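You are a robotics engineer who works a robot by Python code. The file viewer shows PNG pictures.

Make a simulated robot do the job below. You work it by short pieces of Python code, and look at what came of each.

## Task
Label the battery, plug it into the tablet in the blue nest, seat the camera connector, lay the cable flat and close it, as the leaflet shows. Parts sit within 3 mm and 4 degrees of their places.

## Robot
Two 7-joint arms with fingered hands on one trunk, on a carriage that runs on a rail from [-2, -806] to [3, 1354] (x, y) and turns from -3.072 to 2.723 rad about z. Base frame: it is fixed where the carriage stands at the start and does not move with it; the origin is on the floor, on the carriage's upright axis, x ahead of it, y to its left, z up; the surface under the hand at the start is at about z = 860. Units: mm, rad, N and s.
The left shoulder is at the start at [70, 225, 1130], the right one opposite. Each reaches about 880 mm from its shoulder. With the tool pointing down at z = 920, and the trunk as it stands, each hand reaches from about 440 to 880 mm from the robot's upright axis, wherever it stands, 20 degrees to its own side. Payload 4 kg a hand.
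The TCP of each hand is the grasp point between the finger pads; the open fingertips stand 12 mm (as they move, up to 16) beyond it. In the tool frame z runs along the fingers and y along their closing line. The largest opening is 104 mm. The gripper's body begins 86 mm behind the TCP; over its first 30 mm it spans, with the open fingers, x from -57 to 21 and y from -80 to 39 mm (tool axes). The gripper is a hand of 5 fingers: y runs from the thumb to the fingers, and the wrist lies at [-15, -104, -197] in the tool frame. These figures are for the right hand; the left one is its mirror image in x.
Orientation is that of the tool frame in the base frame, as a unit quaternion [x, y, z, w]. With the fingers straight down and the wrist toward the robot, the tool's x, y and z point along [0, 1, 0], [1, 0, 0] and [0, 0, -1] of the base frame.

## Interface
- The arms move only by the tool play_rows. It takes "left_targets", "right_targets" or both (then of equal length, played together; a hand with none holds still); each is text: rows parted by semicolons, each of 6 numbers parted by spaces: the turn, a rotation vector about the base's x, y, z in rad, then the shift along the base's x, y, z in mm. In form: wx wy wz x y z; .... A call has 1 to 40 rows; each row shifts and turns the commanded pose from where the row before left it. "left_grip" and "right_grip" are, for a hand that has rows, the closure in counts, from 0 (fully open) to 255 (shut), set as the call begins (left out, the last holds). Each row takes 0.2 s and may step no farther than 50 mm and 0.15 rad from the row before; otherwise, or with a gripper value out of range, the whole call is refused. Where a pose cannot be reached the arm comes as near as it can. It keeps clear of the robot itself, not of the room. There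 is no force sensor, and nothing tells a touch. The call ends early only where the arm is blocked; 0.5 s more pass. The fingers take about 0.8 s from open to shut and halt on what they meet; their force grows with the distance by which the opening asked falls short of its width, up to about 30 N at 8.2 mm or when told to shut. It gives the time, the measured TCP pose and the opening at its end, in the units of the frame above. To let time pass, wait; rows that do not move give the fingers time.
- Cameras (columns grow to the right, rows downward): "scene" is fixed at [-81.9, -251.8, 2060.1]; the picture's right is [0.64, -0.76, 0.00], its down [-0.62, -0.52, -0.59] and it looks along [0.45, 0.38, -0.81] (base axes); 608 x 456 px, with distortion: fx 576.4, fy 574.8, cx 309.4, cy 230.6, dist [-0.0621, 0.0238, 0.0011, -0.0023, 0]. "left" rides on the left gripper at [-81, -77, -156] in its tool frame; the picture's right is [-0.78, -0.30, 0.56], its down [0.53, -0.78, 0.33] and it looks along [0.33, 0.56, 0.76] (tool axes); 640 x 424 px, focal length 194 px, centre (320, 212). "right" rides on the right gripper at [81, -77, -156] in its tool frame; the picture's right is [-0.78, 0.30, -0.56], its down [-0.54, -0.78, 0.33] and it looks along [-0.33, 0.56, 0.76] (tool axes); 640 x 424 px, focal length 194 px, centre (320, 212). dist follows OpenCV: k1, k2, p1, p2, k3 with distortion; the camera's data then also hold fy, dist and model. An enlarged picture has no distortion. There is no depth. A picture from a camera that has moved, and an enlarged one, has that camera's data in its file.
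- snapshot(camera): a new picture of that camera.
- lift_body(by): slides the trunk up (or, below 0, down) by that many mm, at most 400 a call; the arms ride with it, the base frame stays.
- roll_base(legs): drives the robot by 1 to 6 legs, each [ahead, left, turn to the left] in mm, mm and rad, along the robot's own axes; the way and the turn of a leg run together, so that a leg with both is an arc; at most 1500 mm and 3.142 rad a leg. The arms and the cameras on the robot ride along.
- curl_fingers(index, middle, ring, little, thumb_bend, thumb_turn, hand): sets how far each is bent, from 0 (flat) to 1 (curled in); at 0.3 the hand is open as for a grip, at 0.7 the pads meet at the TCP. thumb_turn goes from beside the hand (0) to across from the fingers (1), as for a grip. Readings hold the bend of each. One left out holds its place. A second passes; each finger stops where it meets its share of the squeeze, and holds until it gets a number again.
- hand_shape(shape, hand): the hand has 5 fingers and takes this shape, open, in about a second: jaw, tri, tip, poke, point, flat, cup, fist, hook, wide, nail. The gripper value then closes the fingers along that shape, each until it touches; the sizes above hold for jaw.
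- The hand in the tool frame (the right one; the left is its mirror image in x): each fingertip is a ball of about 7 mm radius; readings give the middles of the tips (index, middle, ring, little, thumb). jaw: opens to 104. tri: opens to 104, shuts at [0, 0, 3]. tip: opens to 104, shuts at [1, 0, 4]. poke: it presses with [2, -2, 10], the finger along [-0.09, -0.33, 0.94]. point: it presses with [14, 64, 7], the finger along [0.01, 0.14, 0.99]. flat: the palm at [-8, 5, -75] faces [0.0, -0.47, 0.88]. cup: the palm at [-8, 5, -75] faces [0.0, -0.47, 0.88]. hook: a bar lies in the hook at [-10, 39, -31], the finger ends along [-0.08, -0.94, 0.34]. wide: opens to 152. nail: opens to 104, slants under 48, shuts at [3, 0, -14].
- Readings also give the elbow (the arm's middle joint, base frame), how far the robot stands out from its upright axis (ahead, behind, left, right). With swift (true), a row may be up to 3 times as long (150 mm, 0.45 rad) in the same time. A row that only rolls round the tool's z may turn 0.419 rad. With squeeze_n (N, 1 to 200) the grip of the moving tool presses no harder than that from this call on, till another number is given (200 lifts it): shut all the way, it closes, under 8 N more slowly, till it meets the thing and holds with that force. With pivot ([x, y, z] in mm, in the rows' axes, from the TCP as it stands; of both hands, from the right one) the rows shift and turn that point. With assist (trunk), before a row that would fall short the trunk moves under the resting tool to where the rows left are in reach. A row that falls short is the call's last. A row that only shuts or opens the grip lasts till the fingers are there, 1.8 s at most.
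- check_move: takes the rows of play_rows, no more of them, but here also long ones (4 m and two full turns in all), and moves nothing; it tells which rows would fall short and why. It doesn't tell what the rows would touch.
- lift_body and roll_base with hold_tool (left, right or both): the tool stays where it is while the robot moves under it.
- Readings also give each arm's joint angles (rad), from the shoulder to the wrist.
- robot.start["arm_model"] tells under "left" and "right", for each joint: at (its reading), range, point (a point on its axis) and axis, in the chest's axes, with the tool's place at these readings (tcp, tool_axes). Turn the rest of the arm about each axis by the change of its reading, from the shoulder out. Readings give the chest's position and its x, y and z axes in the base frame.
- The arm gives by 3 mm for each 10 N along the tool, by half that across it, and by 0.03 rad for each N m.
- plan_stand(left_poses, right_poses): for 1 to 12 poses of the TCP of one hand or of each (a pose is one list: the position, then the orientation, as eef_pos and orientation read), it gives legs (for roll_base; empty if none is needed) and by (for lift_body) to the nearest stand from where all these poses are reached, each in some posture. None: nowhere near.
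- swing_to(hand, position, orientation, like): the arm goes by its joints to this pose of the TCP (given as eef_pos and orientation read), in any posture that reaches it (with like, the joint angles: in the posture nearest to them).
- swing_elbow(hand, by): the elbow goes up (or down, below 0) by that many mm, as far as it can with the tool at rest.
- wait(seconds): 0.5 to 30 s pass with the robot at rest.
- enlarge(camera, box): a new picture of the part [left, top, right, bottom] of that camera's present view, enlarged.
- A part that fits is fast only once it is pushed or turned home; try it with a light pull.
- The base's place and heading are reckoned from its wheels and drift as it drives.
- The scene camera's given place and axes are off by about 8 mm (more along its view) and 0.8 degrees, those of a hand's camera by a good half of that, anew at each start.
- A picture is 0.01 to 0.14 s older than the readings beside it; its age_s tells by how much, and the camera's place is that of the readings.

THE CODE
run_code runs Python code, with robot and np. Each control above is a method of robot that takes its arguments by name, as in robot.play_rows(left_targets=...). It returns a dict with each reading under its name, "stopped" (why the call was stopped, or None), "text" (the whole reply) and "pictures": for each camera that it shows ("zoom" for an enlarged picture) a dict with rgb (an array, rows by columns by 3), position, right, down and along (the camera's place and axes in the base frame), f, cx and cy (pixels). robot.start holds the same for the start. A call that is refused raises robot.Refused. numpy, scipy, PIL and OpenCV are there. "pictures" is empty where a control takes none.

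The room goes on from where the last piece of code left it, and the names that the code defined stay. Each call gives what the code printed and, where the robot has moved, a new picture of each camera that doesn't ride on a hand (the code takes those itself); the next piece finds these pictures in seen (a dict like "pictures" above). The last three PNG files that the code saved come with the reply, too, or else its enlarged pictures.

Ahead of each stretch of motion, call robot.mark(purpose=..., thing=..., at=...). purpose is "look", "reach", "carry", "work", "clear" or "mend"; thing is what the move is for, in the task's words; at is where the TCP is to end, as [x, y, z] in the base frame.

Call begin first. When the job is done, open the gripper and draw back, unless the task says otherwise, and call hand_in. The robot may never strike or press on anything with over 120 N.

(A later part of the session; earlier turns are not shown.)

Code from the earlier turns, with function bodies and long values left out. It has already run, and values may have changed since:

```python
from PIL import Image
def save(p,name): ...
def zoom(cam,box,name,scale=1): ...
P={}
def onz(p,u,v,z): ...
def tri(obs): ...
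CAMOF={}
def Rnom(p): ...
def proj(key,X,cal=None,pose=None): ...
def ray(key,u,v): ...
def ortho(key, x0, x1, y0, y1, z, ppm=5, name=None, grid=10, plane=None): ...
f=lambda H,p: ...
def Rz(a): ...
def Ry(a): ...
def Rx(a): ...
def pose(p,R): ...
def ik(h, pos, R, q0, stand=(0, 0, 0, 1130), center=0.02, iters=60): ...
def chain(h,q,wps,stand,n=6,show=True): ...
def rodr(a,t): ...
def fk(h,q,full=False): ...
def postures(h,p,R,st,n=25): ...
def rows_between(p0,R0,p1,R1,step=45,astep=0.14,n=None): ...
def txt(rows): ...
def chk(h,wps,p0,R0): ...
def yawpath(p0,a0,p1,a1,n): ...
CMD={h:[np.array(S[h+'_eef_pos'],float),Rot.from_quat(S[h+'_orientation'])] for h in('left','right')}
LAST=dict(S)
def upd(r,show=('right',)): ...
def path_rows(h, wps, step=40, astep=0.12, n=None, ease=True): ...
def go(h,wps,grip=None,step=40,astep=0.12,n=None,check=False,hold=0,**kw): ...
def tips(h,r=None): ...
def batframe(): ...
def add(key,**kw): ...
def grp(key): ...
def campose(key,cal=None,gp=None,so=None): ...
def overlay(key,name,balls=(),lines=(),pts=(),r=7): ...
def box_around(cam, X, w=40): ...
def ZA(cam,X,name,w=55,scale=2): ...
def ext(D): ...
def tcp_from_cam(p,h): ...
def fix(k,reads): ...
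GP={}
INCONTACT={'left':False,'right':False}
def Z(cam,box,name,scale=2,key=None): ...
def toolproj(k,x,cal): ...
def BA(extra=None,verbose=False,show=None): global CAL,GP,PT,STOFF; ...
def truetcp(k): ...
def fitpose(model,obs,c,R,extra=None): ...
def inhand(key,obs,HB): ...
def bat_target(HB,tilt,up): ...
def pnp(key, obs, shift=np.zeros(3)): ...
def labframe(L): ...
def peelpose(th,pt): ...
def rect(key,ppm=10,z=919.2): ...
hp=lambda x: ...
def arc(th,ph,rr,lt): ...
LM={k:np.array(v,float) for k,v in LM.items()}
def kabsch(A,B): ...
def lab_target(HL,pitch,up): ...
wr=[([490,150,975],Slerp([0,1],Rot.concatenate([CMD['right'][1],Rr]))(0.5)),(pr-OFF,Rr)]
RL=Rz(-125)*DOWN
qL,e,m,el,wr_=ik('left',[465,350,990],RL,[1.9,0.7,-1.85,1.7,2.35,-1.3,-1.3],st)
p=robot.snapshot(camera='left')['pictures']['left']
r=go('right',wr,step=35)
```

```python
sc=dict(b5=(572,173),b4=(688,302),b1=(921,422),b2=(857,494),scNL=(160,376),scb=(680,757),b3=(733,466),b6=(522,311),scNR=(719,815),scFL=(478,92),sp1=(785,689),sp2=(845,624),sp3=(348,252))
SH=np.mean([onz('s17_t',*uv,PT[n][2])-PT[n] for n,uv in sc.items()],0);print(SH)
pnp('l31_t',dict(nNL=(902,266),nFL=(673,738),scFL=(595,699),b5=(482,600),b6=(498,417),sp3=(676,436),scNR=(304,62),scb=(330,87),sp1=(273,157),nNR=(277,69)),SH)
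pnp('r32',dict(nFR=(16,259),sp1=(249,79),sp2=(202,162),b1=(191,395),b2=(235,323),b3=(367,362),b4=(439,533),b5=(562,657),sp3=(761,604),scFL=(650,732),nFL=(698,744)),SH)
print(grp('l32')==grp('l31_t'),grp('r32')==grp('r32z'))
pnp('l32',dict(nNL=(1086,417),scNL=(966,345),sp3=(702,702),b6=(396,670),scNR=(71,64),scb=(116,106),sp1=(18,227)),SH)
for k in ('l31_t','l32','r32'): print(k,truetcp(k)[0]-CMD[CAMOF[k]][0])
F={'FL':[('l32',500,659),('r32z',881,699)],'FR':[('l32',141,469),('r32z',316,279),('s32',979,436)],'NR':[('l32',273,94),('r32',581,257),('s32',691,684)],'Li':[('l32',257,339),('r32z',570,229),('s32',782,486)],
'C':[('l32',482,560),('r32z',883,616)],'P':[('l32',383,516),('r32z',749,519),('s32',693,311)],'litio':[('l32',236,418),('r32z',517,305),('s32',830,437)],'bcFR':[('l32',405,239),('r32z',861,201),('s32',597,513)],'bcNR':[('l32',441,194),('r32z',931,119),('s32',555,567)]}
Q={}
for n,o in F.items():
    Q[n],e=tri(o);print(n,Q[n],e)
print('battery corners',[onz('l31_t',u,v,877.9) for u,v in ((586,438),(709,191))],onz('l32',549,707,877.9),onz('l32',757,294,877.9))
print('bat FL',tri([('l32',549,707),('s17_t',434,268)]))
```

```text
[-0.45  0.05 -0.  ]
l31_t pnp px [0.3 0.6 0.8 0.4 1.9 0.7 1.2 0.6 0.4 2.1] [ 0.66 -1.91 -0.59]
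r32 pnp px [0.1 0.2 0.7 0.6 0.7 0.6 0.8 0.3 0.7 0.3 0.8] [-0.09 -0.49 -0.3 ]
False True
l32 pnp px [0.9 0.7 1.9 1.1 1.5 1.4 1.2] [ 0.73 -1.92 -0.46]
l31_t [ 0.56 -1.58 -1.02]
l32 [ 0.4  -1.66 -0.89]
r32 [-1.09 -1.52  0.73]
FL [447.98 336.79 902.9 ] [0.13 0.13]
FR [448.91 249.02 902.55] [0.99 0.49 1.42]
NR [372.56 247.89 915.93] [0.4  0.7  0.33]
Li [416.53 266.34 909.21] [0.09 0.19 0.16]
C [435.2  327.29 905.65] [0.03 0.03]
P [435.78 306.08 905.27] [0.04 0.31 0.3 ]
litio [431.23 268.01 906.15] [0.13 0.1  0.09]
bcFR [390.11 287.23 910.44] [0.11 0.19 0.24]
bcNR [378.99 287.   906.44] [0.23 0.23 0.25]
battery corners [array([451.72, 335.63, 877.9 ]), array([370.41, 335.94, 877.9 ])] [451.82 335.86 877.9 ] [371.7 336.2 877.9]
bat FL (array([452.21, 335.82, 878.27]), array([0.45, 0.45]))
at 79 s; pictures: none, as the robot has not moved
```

```python
def go2(wl,wr,n=None,step=30,astep=0.1,check=False,**kw):
    n=n or max(len(path_rows('left',wl,step,astep)),len(path_rows('right',wr,step,astep)))
    a=dict(left_targets=txt(path_rows('left',wl,n=n)),right_targets=txt(path_rows('right',wr,n=n)))
    if check:
        r=robot.check_move(**a);print(n,r['text']);return r
    r=robot.play_rows(**a,**kw)
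    CMD['left']=[np.array(wl[-1][0],float),wl[-1][1]];CMD['right']=[np.array(wr[-1][0],float),wr[-1][1]]
    return upd(r,('left','right'))
def moved(h,piv,dR,newpiv,off):
    # commanded pose after turning the held thing about piv and moving piv to newpiv
    p,R=CMD[h];return dR.apply(p+off-piv)+newpiv-off,dR*R
offR=truetcp('r32')[0]-CMD['right'][0];offL=np.array([0.5,-1.6,-1.0])
mid=(Q['FL']+Q['FR'])/2
tr=moved('right',mid,Rz(-0.8)*Ry(8),np.array([449.7,291.6,881.3]),offR);print(tr[0])
TIPL=np.array([-2.1,0.6,3.0])
def ltip(p,R=None):
    R=R or RL;return (np.array(p,float)-R.apply(TIPL)-offL,R)
wl=[ltip([452,312,945]),ltip([443,292,905])]
go2(wl,[tr],check=True,step=18)
r=go2(wl,[tr],step=18)
Z('right',[200,170,360,310],'r33',2)
Z('left',[290,160,440,300],'l33',2)
Z('scene',[205,235,295,305],'s33',2)
```

```text
[391.16 321.96 906.77]
7 every row is in reach
left fingertips at the last pose, as now bent (base frame): [[442.0, 293.0, 906.0], [454.0, 291.0, 956.0], [469.0, 284.0, 964.0], [480.0, 279.0, 970.0], [441.0, 299.0, 950.0]]
right fingertips at the last pose, as now bent (base frame): [[390.0, 312.0, 900.0], [391.0, 329.0, 901.0], [341.0, 347.0, 950.0], [339.0, 360.0, 953.0], [397.0, 322.0, 910.0]]
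left t 80.9 pos [444.5 292.6 908.3] err [-0.06 -0.29 -0.7 ] rerr deg [-0.25 -0.04 -0.17] gap 0.0 
  q [ 1.44  0.61 -1.47  1.73  2.05 -1.32 -1.14] bend [0.71, 0.93, 0.95, 0.96, 1.0, 1.0] 
  tips [[-2.1, 0.6, 3.0], [8.8, -3.7, -47.2], [25.7, -7.6, -54.6], [36.5, -8.2, -60.8], [-5.0, -3.2, -41.1]]
right t 80.9 pos [391.9 320.4 908.6] err [ 0.74 -1.56  1.83] rerr deg [-0.14 -0.06  0.23] gap 0.0 
  q [ 1.62 -0.05 -1.66  1.91 -1.72  1.66  1.87] bend [0.7, 0.71, 1.0, 1.0, 0.7, 1.0] 
  tips [[6.8, 8.0, 3.8], [-9.0, 3.0, 3.8], [-24.9, -3.8, -65.6], [-36.7, -5.8, -70.4], [-1.6, -4.7, 3.2]]
at 81 s; pictures: scene, r33.png, l33.png, s33.png
```

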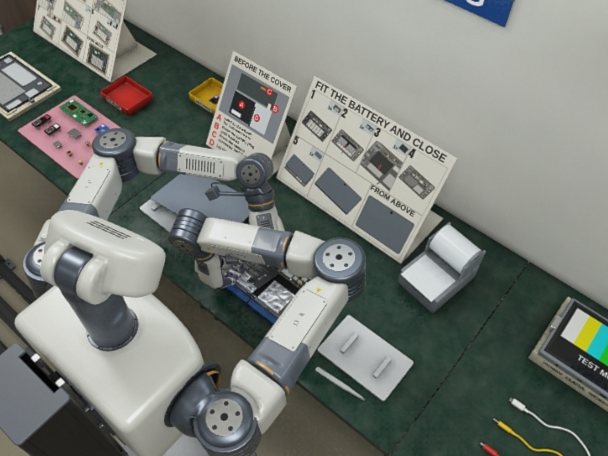

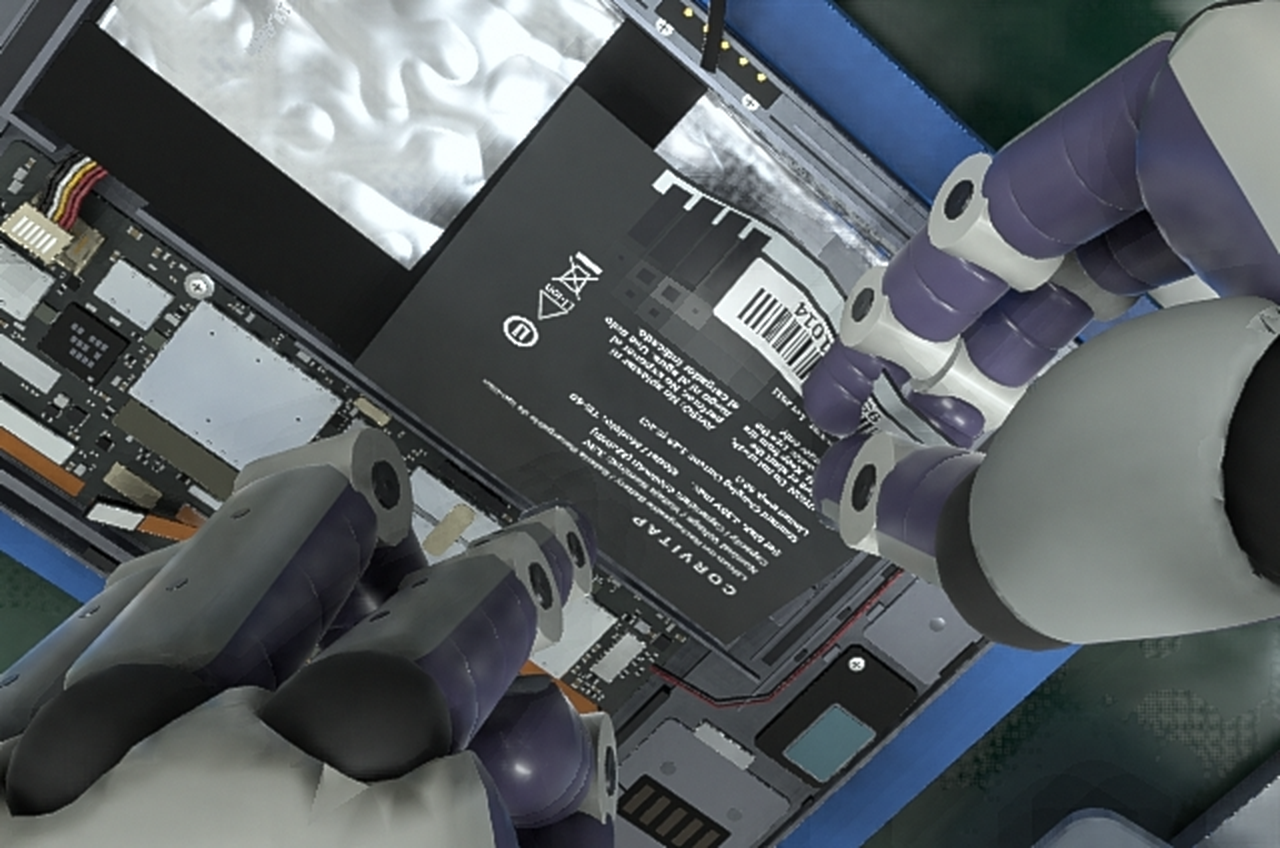

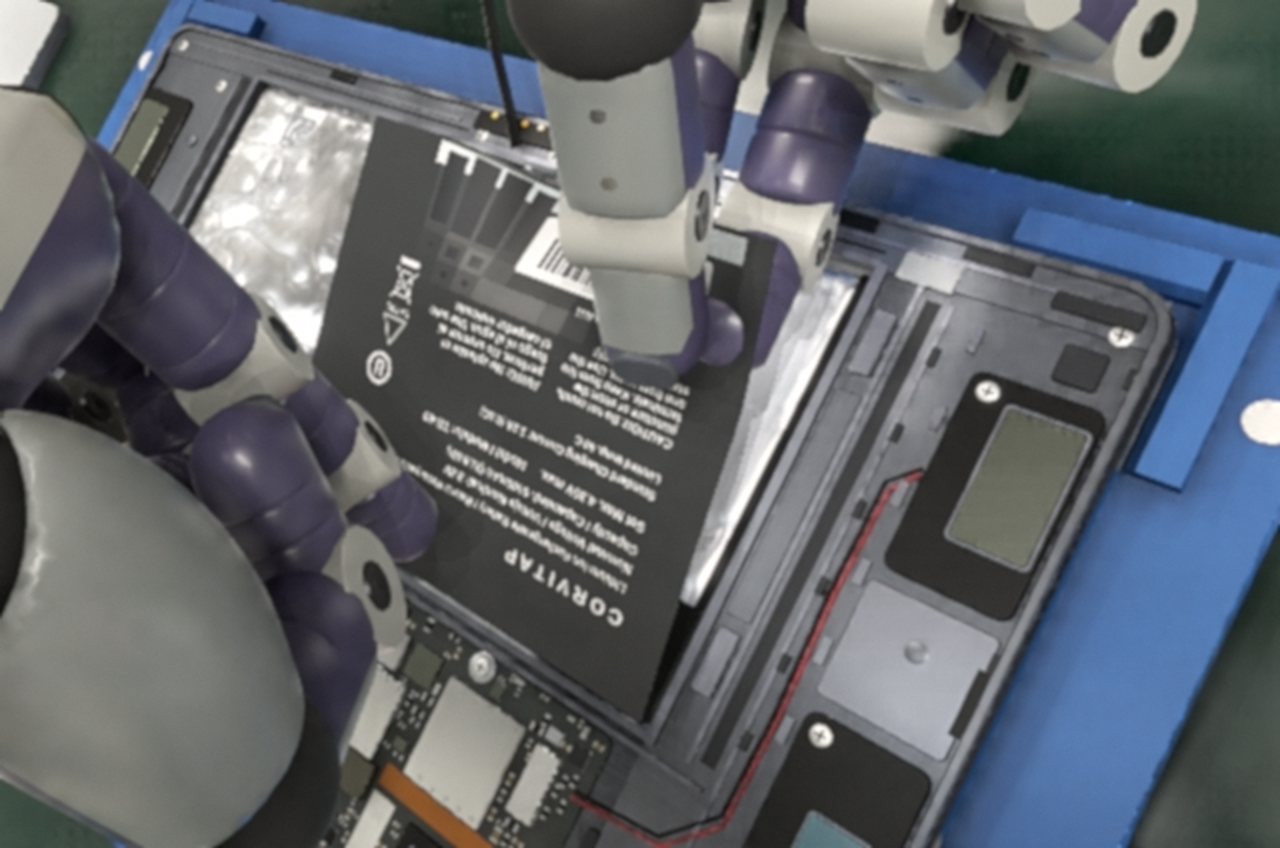

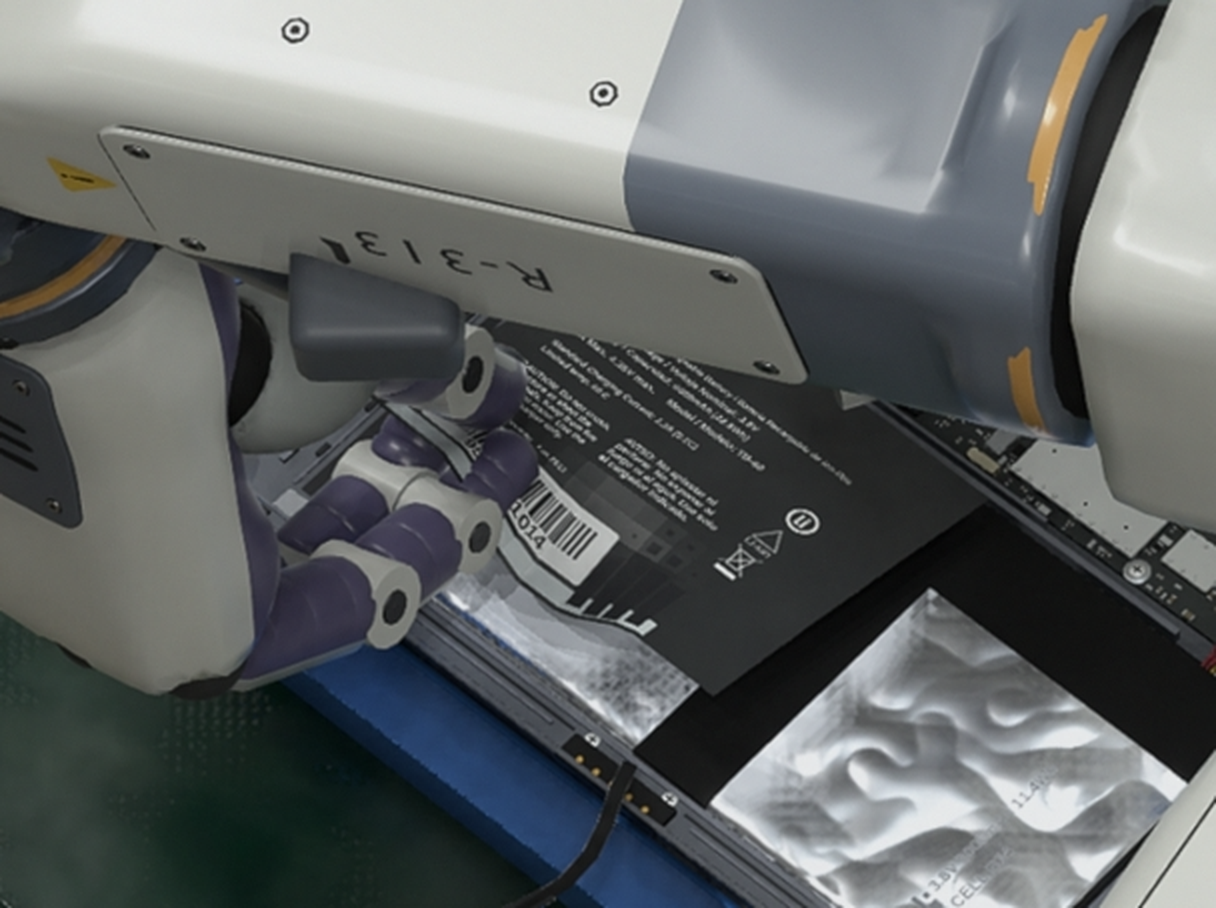

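```python
print(CMD['right'][0],CMD['right'][1].as_quat(),CMD['left'][0],CMD['left'][1].as_quat())
print(TIPL, SH, list(P.keys())[-12:])
print({k:np.round(v,1) for k,v in PT.items()})
print(LAST.keys())
```

```text
[391.16 321.96 906.77] [-0.68  0.6  -0.33  0.27] [444.56 292.89 909.  ] [ 0.95 -0.3   0.    0.  ]
[-2.1  0.6  3. ] [-0.45  0.05 -0.  ] ['r30', 's30', 'r30z', 'l31_t', 'l31_cov', 'r32', 'l32', 's32', 'r32z', 'r33', 'l33', 's33']
{'nFR': array([508.4, 125. , 872.1]), 'nNR': array([372.5, 125.4, 872.1]), 'nFL': array([509.3, 391. , 872.1]), 'nNL': array([373.2, 391.3, 872. ]), 'scNR': array([367.6, 145.5, 878.4]), 'scb': array([374.6, 166.3, 877.2]), 'sp1': array([410.5, 156.8, 878.9]), 'sp2': array([438.5, 157.2, 878.8]), 'b1': array([508.4, 184.9, 876.5]), 'b2': array([476.5, 184.1, 876.4]), 'b3': array([459.6, 219.1, 876.5]), 'b4': array([495.6, 268. , 876.5]), 'scFL': array([511.8, 370.8, 878.4]), 'scNL': array([370.2, 372.1, 878.4]), 'trL': array([472.4,  54.1, 865. ]), 'trR': array([ 472. , -117.8,  865.3]), 'batA': array([509.7,  59.3, 862.7]), 'batB': array([577.1,  16.5, 862. ]), 'batC': array([ 494.4, -113.4,  878.5]), 'batD': array([426.7, -71.2, 878.2]), 'bi1': array([492.1,  -5.9, 869.6]), 'bi2': array([482.7, -20.9, 870.9]), 'bo1': array([542.2, -37.5, 869.6]), 'bo2': array([532.9, -52.7, 870.8]), 'labFL': array([666.2,   3.3, 919.9]), 'labNR': array([576.3, -70.6, 918.7]), 'stripR': array([579.7, -53.1, 918.7]), 'stripL': array([590.4,  11.6, 918.7]), 'bcR': array([588.3, -33.2, 918.9]), 'barL1': array([448.2,  17.8, 873.8]), 'barL2': array([447.9,   8.2, 873.9]), 'labFR': array([652.3, -83.2, 919.4]), 'labNL': array([589.8,  16. , 919.2]), 'linNL': array([620.6,  15.1, 911.8]), 'linNR': array([599.4, -78.3, 919.3]), 'dispTopL': array([773.1,  -4.6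, 976.6]), 'covNRc': array([433.2, 422.9, 880.1]), 'covFRc': array([586.7, 439.9, 861.2]), 'covNLc': array([407.3, 658.9, 883.6]), 'cbarL': array([390.8, 640. , 872.3]), 'ctrayNL': array([373. , 665.7, 866.3]), 'cabTip': array([310.5, 245.4, 913. ]), 'cabMid': array([335.7, 245.7, 897.3]), 'cabMid2': array([347.8, 249.2, 890.5]), 'cabRoot': array([367.7, 260.5, 880.4]), 'camCon': array([501.9, 233.6, 885.5]), 'camSock': array([502.3, 232.3, 874.7]), 'camLens': array([506.5, 252.3, 878.7]), 'sock': array([467. , 196.1, 876.6]), 'plug': array([490.2,  54. , 871.8]), 'th1': array([453.8,  -2.4, 996. ]), 'th2': array([ 457.4,   -2.6, 1005.7]), 'k_i1': array([552.7, -58.2, 962.3]), 'k_m1': array([545.8, -77.4, 961.2]), 'k_t1': array([448.7,  -4.9, 960.9]), 'b5': array([508.8, 327.9, 876.4]), 'b6': array([459.8, 304.9, 876.4]), 'sp3': array([440. , 359.5, 879. ]), 'bayFL': array([453.5, 337. , 875.6]), 'bayNR': array([370.3, 179.4, 878.3]), 'bayFR': array([453.1, 179.3, 877.7]), 'Li': array([623. , -60.1, 919.3]), 'nlabFR': array([652.3, -83.2, 919.4]), 'nLi': array([623. , -60.1, 919.3]), 'nlinNR': array([598.7, -78.3, 919. ]), 'nlinFR': array([683. , -92.3, 919. ]), 'nlinFL': array([698.8,   2. , 919. ])}
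dict_keys(['stopped', 'text', 'time_s', 'left_eef_pos', 'left_orientation', 'left_finger_gap', 'left_shape', 'left_bend', 'left_fingertips', 'left_joint angles', 'left_elbow', 'right_eef_pos', 'right_orientation', 'right_finger_gap', 'right_shape', 'right_bend', 'right_fingertips', 'right_joint angles', 'right_elbow', 'trunk travel left (down, up)', 'robot x, y, heading', 'stands out', 'chest position', 'chest axes', 'pictures', 'arm_model', "right joints allow a turn about the tool's z of", "left joints allow a turn about the tool's z of"])
at 81 s; pictures: none, as the robot has not moved
```

View /tmp/r33.png

```text
The path /tmp/r33.png does not exist. Please provide a valid path.
```

```python
import os
print(os.getcwd())
for k in ['r33','l33','s33']:
    p=P[k];im=Image.fromarray(np.asarray(p['rgb']).astype(np.uint8));s=p['scale'];im.resize((im.width*s,im.height*s),Image.LANCZOS).save(k+'_v.png');print(k,im.size,s)
print(tips('right'),tips('left'))
print(LM)
```

```text
/workdir/runs/start0
r33 (640, 424) 2
l33 (640, 424) 2
s33 (608, 454) 2
[[390.25 312.37 901.02]
 [392.18 328.74 902.71]
 [342.09 347.15 950.33]
 [338.75 359.22 953.37]
 [397.22 322.62 909.88]] [[442.44 293.31 905.3 ]
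 [453.79 290.76 955.52]
 [469.85 284.25 962.96]
 [479.02 278.55 969.19]
 [442.23 298.28 949.37]]
{'FL': array([38.5, 44. ,  0. ]), 'FR': array([ 38.5, -44. ,   0. ]), 'NR': array([-38.5, -44. ,   0. ]), 'NL': array([-38.5,  44. ,   0. ]), 'Li': array([  6.17, -25.8 ,   0.  ]), 'C': array([26.12, 34.97,  0.  ]), 'P': array([26.3 , 12.85,  0.  ]), 'litio': array([ 20.55, -24.92,   0.  ])}
at 81 s; pictures: r33_v.png, l33_v.png, s33_v.png
```

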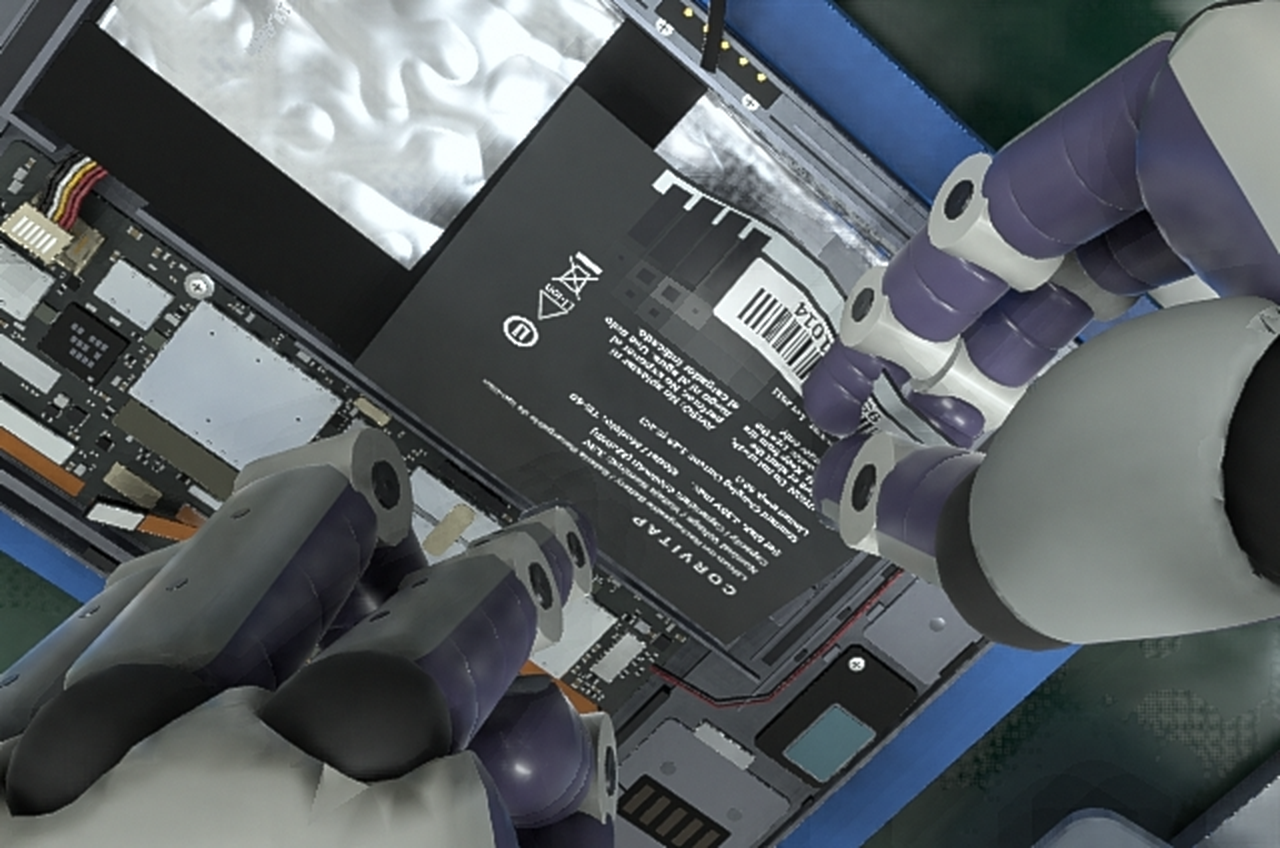

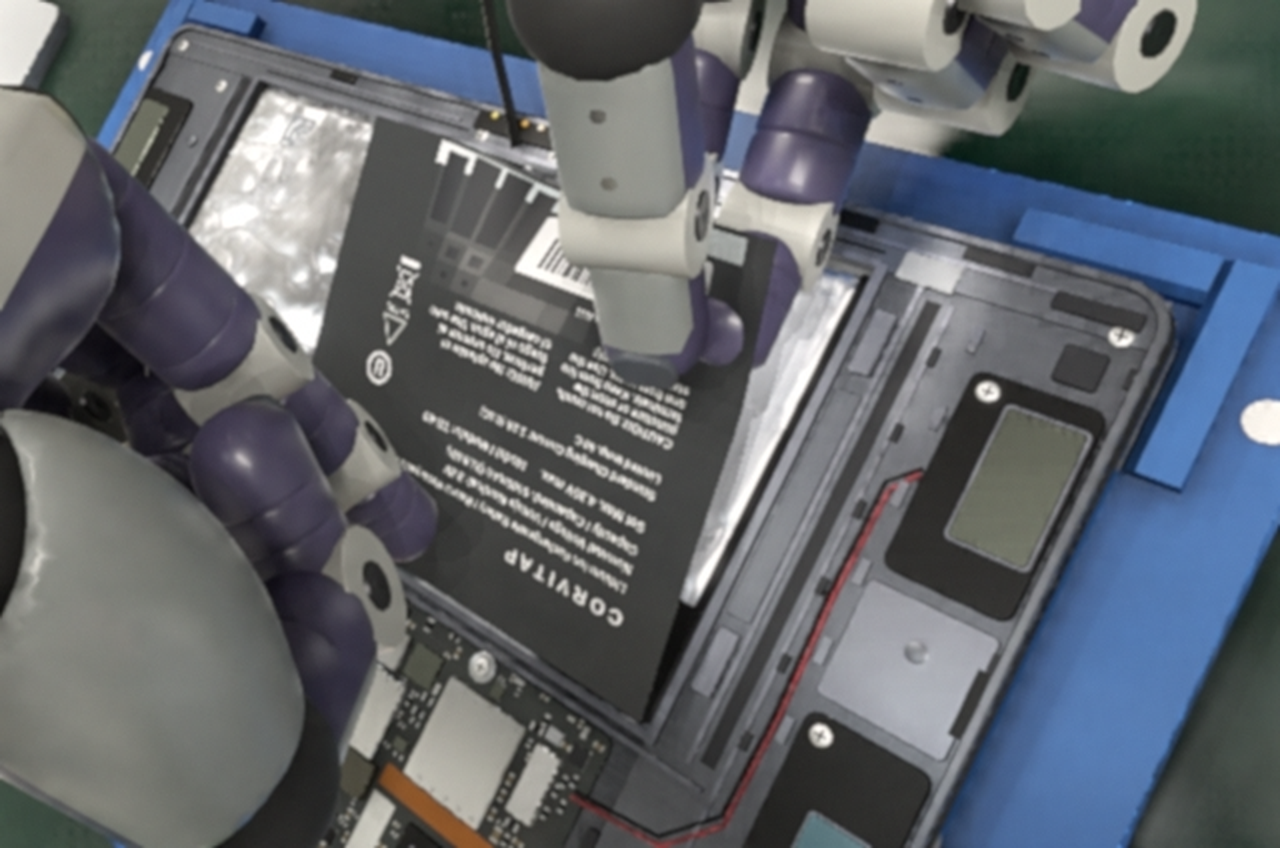

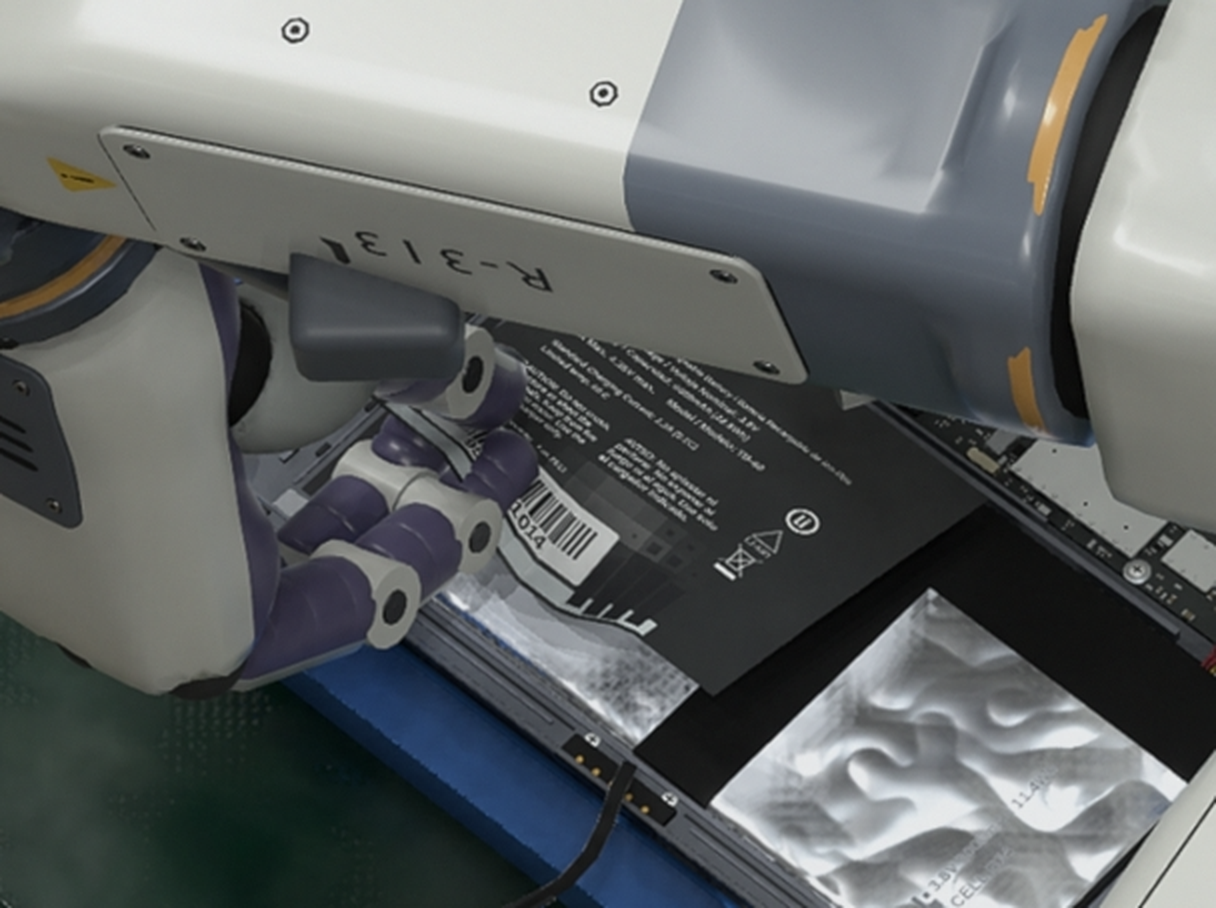

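```python
pnp('r33',dict(b3=(199,286),sp3=(856,663)),SH)
pnp('l33',dict(b6=(482,665),sp3=(821,735),scNL=(1121,336),scNR=(183,45),scb=(221,86),nNL=(1265,422)),SH)
for n,o in dict(FL=[('r33',729,645),('l33',644,722)],FR=[('r33',353,364),('s33',984,503)],NR=[('r33',577,84),('s33',714,694)],Li=[('r33',520,331),('l33',379,367),('s33',802,522)],C=[('r33',729,586),('l33',616,616)]).items():
    print(n,*tri(o))
print(onz('r33',411,270,877.9), onz('s33',931,589,877.9))
print(truetcp('r33')[0],truetcp('l33')[0])
```

```text
r33 pnp px [0.9 0.9] [-0.25  0.06 -0.39]
l33 pnp px [0.8 3.  1.8 1.2 1.3 3.9] [ 0.34 -2.47 -0.57]
FL [451.46 336.86 881.29] [0.02 0.02]
FR [450.37 248.19 881.21] [0.38 0.38]
NR [378.   247.97 905.32] [0.23 0.23]
Li [420.66 266.02 892.03] [0.09 0.01 0.1 ]
C [439.11 326.84 885.23] [0.01 0.01]
[431.12 245.28 877.9 ] [431.28 244.58 877.9 ]
[391.75 320.89 907.46] [444.55 291.32 907.87]
at 81 s; pictures: none, as the robot has not moved
```

```python
print('DIP',*tri([('r33',858,297),('s33',478,540)]))
print('PIP',*tri([('r33',958,200),('s33',393,603)]))
print('thumbIP',*tri([('r33',862,485),('s33',472,375)]))
print('flap near edge',*tri([('r33',793,243),('s33',520,575)]))
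print('flap2',*tri([('r33',668,171),('s33',648,632)]))
print(offL, ltip([442,292,884.5])[0])
```

```text
DIP [374.1  300.91 906.8 ] [0.35 0.35]
PIP [351.62 299.69 914.54] [0.12 0.12]
thumbIP [388.54 314.01 931.04] [0.09 0.09]
flap near edge [371.78 286.77 913.49] [1.14 1.14]
flap2 [379.91 266.15 904.14] [0.59 0.59]
[ 0.5 -1.6 -1. ] [443.56 292.89 888.5 ]
at 81 s; pictures: none, as the robot has not moved
```

```python
robot.mark(purpose='work',thing='label',at=[443.6,292.9,886])
offR=np.array([0.6,-1.1,0.7])
piv=np.array([450.9,292.5,881.25])
w1=moved('right',piv,Rz(0.5),piv+[-1.2,-0.9,-3.0],offR)
w2=moved('right',piv,Rz(0.5),piv+[-1.2,-0.9,-8.5],offR)
rl=path_rows('left',[ltip([442,291.6,894])],n=2)
rr=path_rows('right',[w1],n=2)
CL,CR=CMD['left'],CMD['right']
CMD['left']=list(ltip([442,291.6,894]));CMD['right']=list(w1)
rl+=path_rows('left',[ltip([442,291.6,884.5])],n=3);rr+=path_rows('right',[w2],n=3)
CMD['left']=list(ltip([442,291.6,884.5]));CMD['right']=list(w2)
rl+=path_rows('left',[ltip([442,291.6,881.5])],n=2);rr+=[np.zeros(6)]*2
CMD['left']=list(ltip([442,291.6,881.5]))
print(txt(rl));print(txt(rr))
r=upd(robot.play_rows(left_targets=txt(rl),right_targets=txt(rr)),('left','right'))
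print(tips('left')[0],tips('right'))
INCONTACT['left']=True
ZA('right',[420,292,885],'r34',70);ZA('left',[420,292,885],'l34',70);ZA('scene',[415,285,885],'s34',55)
```

```text
0.00000 0.00000 0.00000 -0.50000 -0.20000 -5.50000; 0.00000 0.00000 0.00000 -0.50000 -0.20000 -5.50000; 0.00000 0.00000 0.00000 0.00000 0.00000 -2.37500; 0.00000 0.00000 0.00000 0.00000 0.00000 -4.75000; 0.00000 0.00000 0.00000 0.00000 0.00000 -2.37500; 0.00000 0.00000 0.00000 0.00000 0.00000 -1.50000; 0.00000 0.00000 0.00000 0.00000 0.00000 -1.50000
0.00000 0.00000 0.00436 -0.72262 -0.70858 -1.50000; -0.00000 0.00000 0.00436 -0.72262 -0.70858 -1.50000; 0.00000 0.00000 0.00000 0.00000 0.00000 -1.37500; 0.00000 0.00000 0.00000 0.00000 0.00000 -2.75000; 0.00000 0.00000 0.00000 0.00000 0.00000 -1.37500; 0.00000 0.00000 0.00000 0.00000 0.00000 0.00000; 0.00000 0.00000 0.00000 0.00000 0.00000 0.00000
left t 82.3 pos [442.  291.6 889.3] err [-1.56 -0.89  3.8 ] rerr deg [-0.4  -0.12 -0.17] gap 0.0 
  q [ 1.42  0.61 -1.49  1.73  2.04 -1.29 -1.16] bend [0.71, 0.93, 0.95, 0.96, 1.0, 1.0] 
  tips [[-2.8, -1.9, 3.2], [8.8, -3.7, -47.2], [25.7, -7.6, -54.6], [36.5, -8.2, -60.8], [-5.0, -3.2, -41.1]]
right t 82.3 pos [389.2 319.  900.1] err [-0.52 -1.54  1.83] rerr deg [-0.09 -0.13  0.21] gap 0.0 
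  q [ 1.57 -0.04 -1.64  1.92 -1.77  1.7   1.86] bend [0.7, 0.71, 1.0, 1.0, 0.7, 1.0] 
  tips [[6.8, 8.0, 3.8], [-9.0, 3.0, 3.8], [-24.9, -3.8, -65.6], [-36.7, -5.8, -70.4], [-1.6, -4.7, 3.2]]
[440.81 294.74 886.08] [[387.63 310.96 892.51]
 [389.41 327.35 894.21]
 [339.12 345.29 941.79]
 [335.67 357.34 944.84]
 [394.5  321.26 901.39]]
at 82 s; pictures: scene, r34.png, l34.png, s34.png
```

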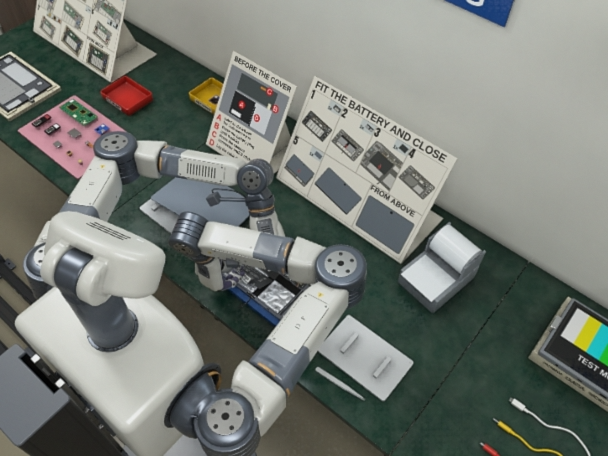

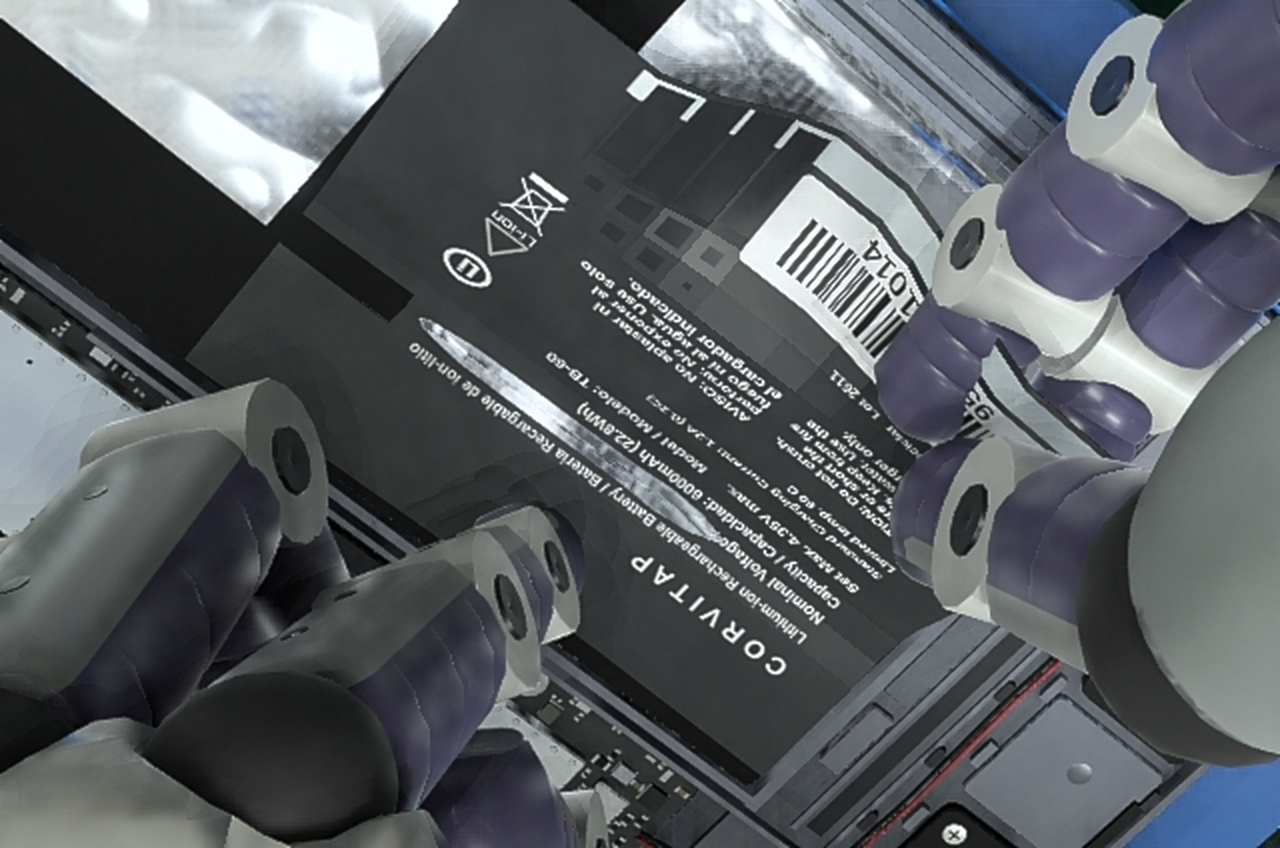

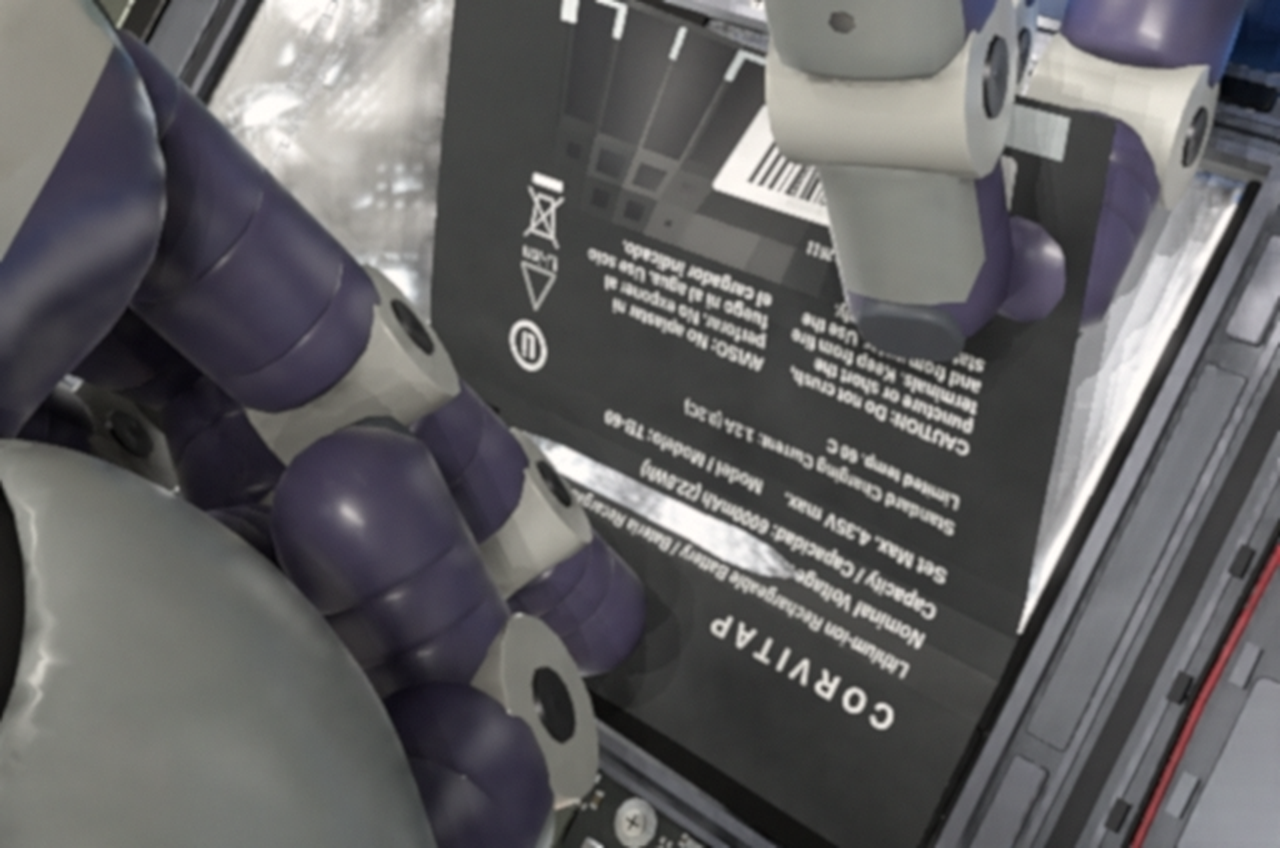

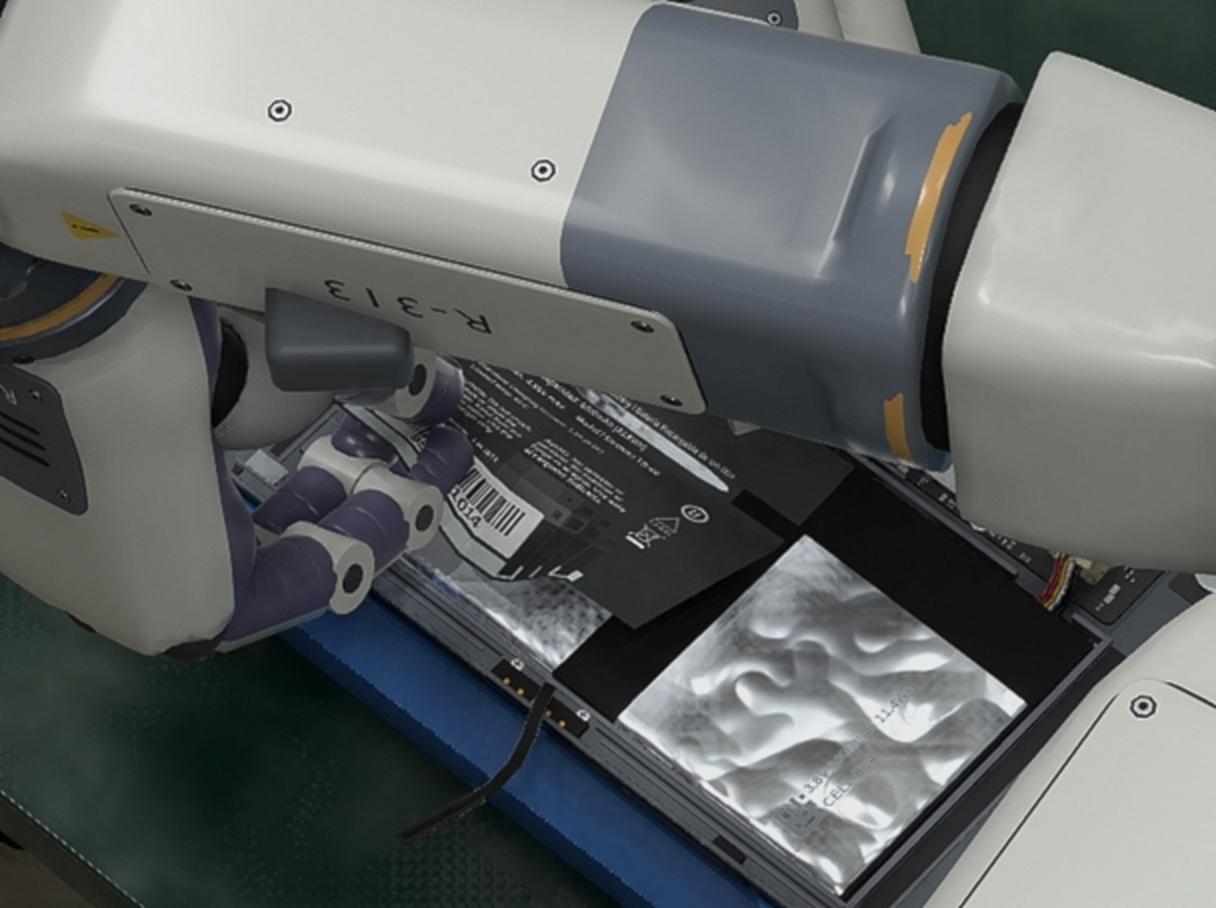

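```python
pnp('r34',dict(sp3=(955,833)),SH);pnp('l34',dict(b6=(635,821)),SH)
print('FR',*tri([('r34',187,358),('s34',853,470)]),onz('r34',187,358,878.1),onz('s34',853,470,878.1))
print('C',*tri([('r34',774,666),('l34',882,716)]),onz('r34',774,666,878.1),onz('l34',882,716,878.1))
print('bi1',onz('r34',268,224,877.9),onz('s34',806,535,877.9))
print('Li',*tri([('r34',467,267),('l34',528,346),('s34',694,514)]))
ZA('right',[440,325,878],'r34b',25);ZA('right',[440,255,878],'r34c',25)
GP[grp('r34b')]=GP[grp('r34')];GP[grp('r34c')]=GP[grp('r34')]
a=ortho('r34',365,470,235,350,878.1,ppm=8,name='o34',grid=10)
```

```text
r34 pnp px [0.1] [ 0.6  -0.09  0.29]
l34 pnp px [0.3] [ 1.14 -1.56  1.07]
FR [450.8  248.25 877.74] [0.49 0.49] [451.12 248.41 878.1 ] [450.12 247.84 878.1 ]
C [436.06 326.12 878.94] [0.32 0.32] [436.85 326.31 878.1 ] [435.85 325.91 878.1 ]
bi1 [431.45 245.47 877.9 ] [431.37 244.8  877.9 ]
Li [418.29 265.   881.97] [0.24 0.11 0.3 ]
at 82 s; pictures: r34b.png, r34c.png, o34.png
```

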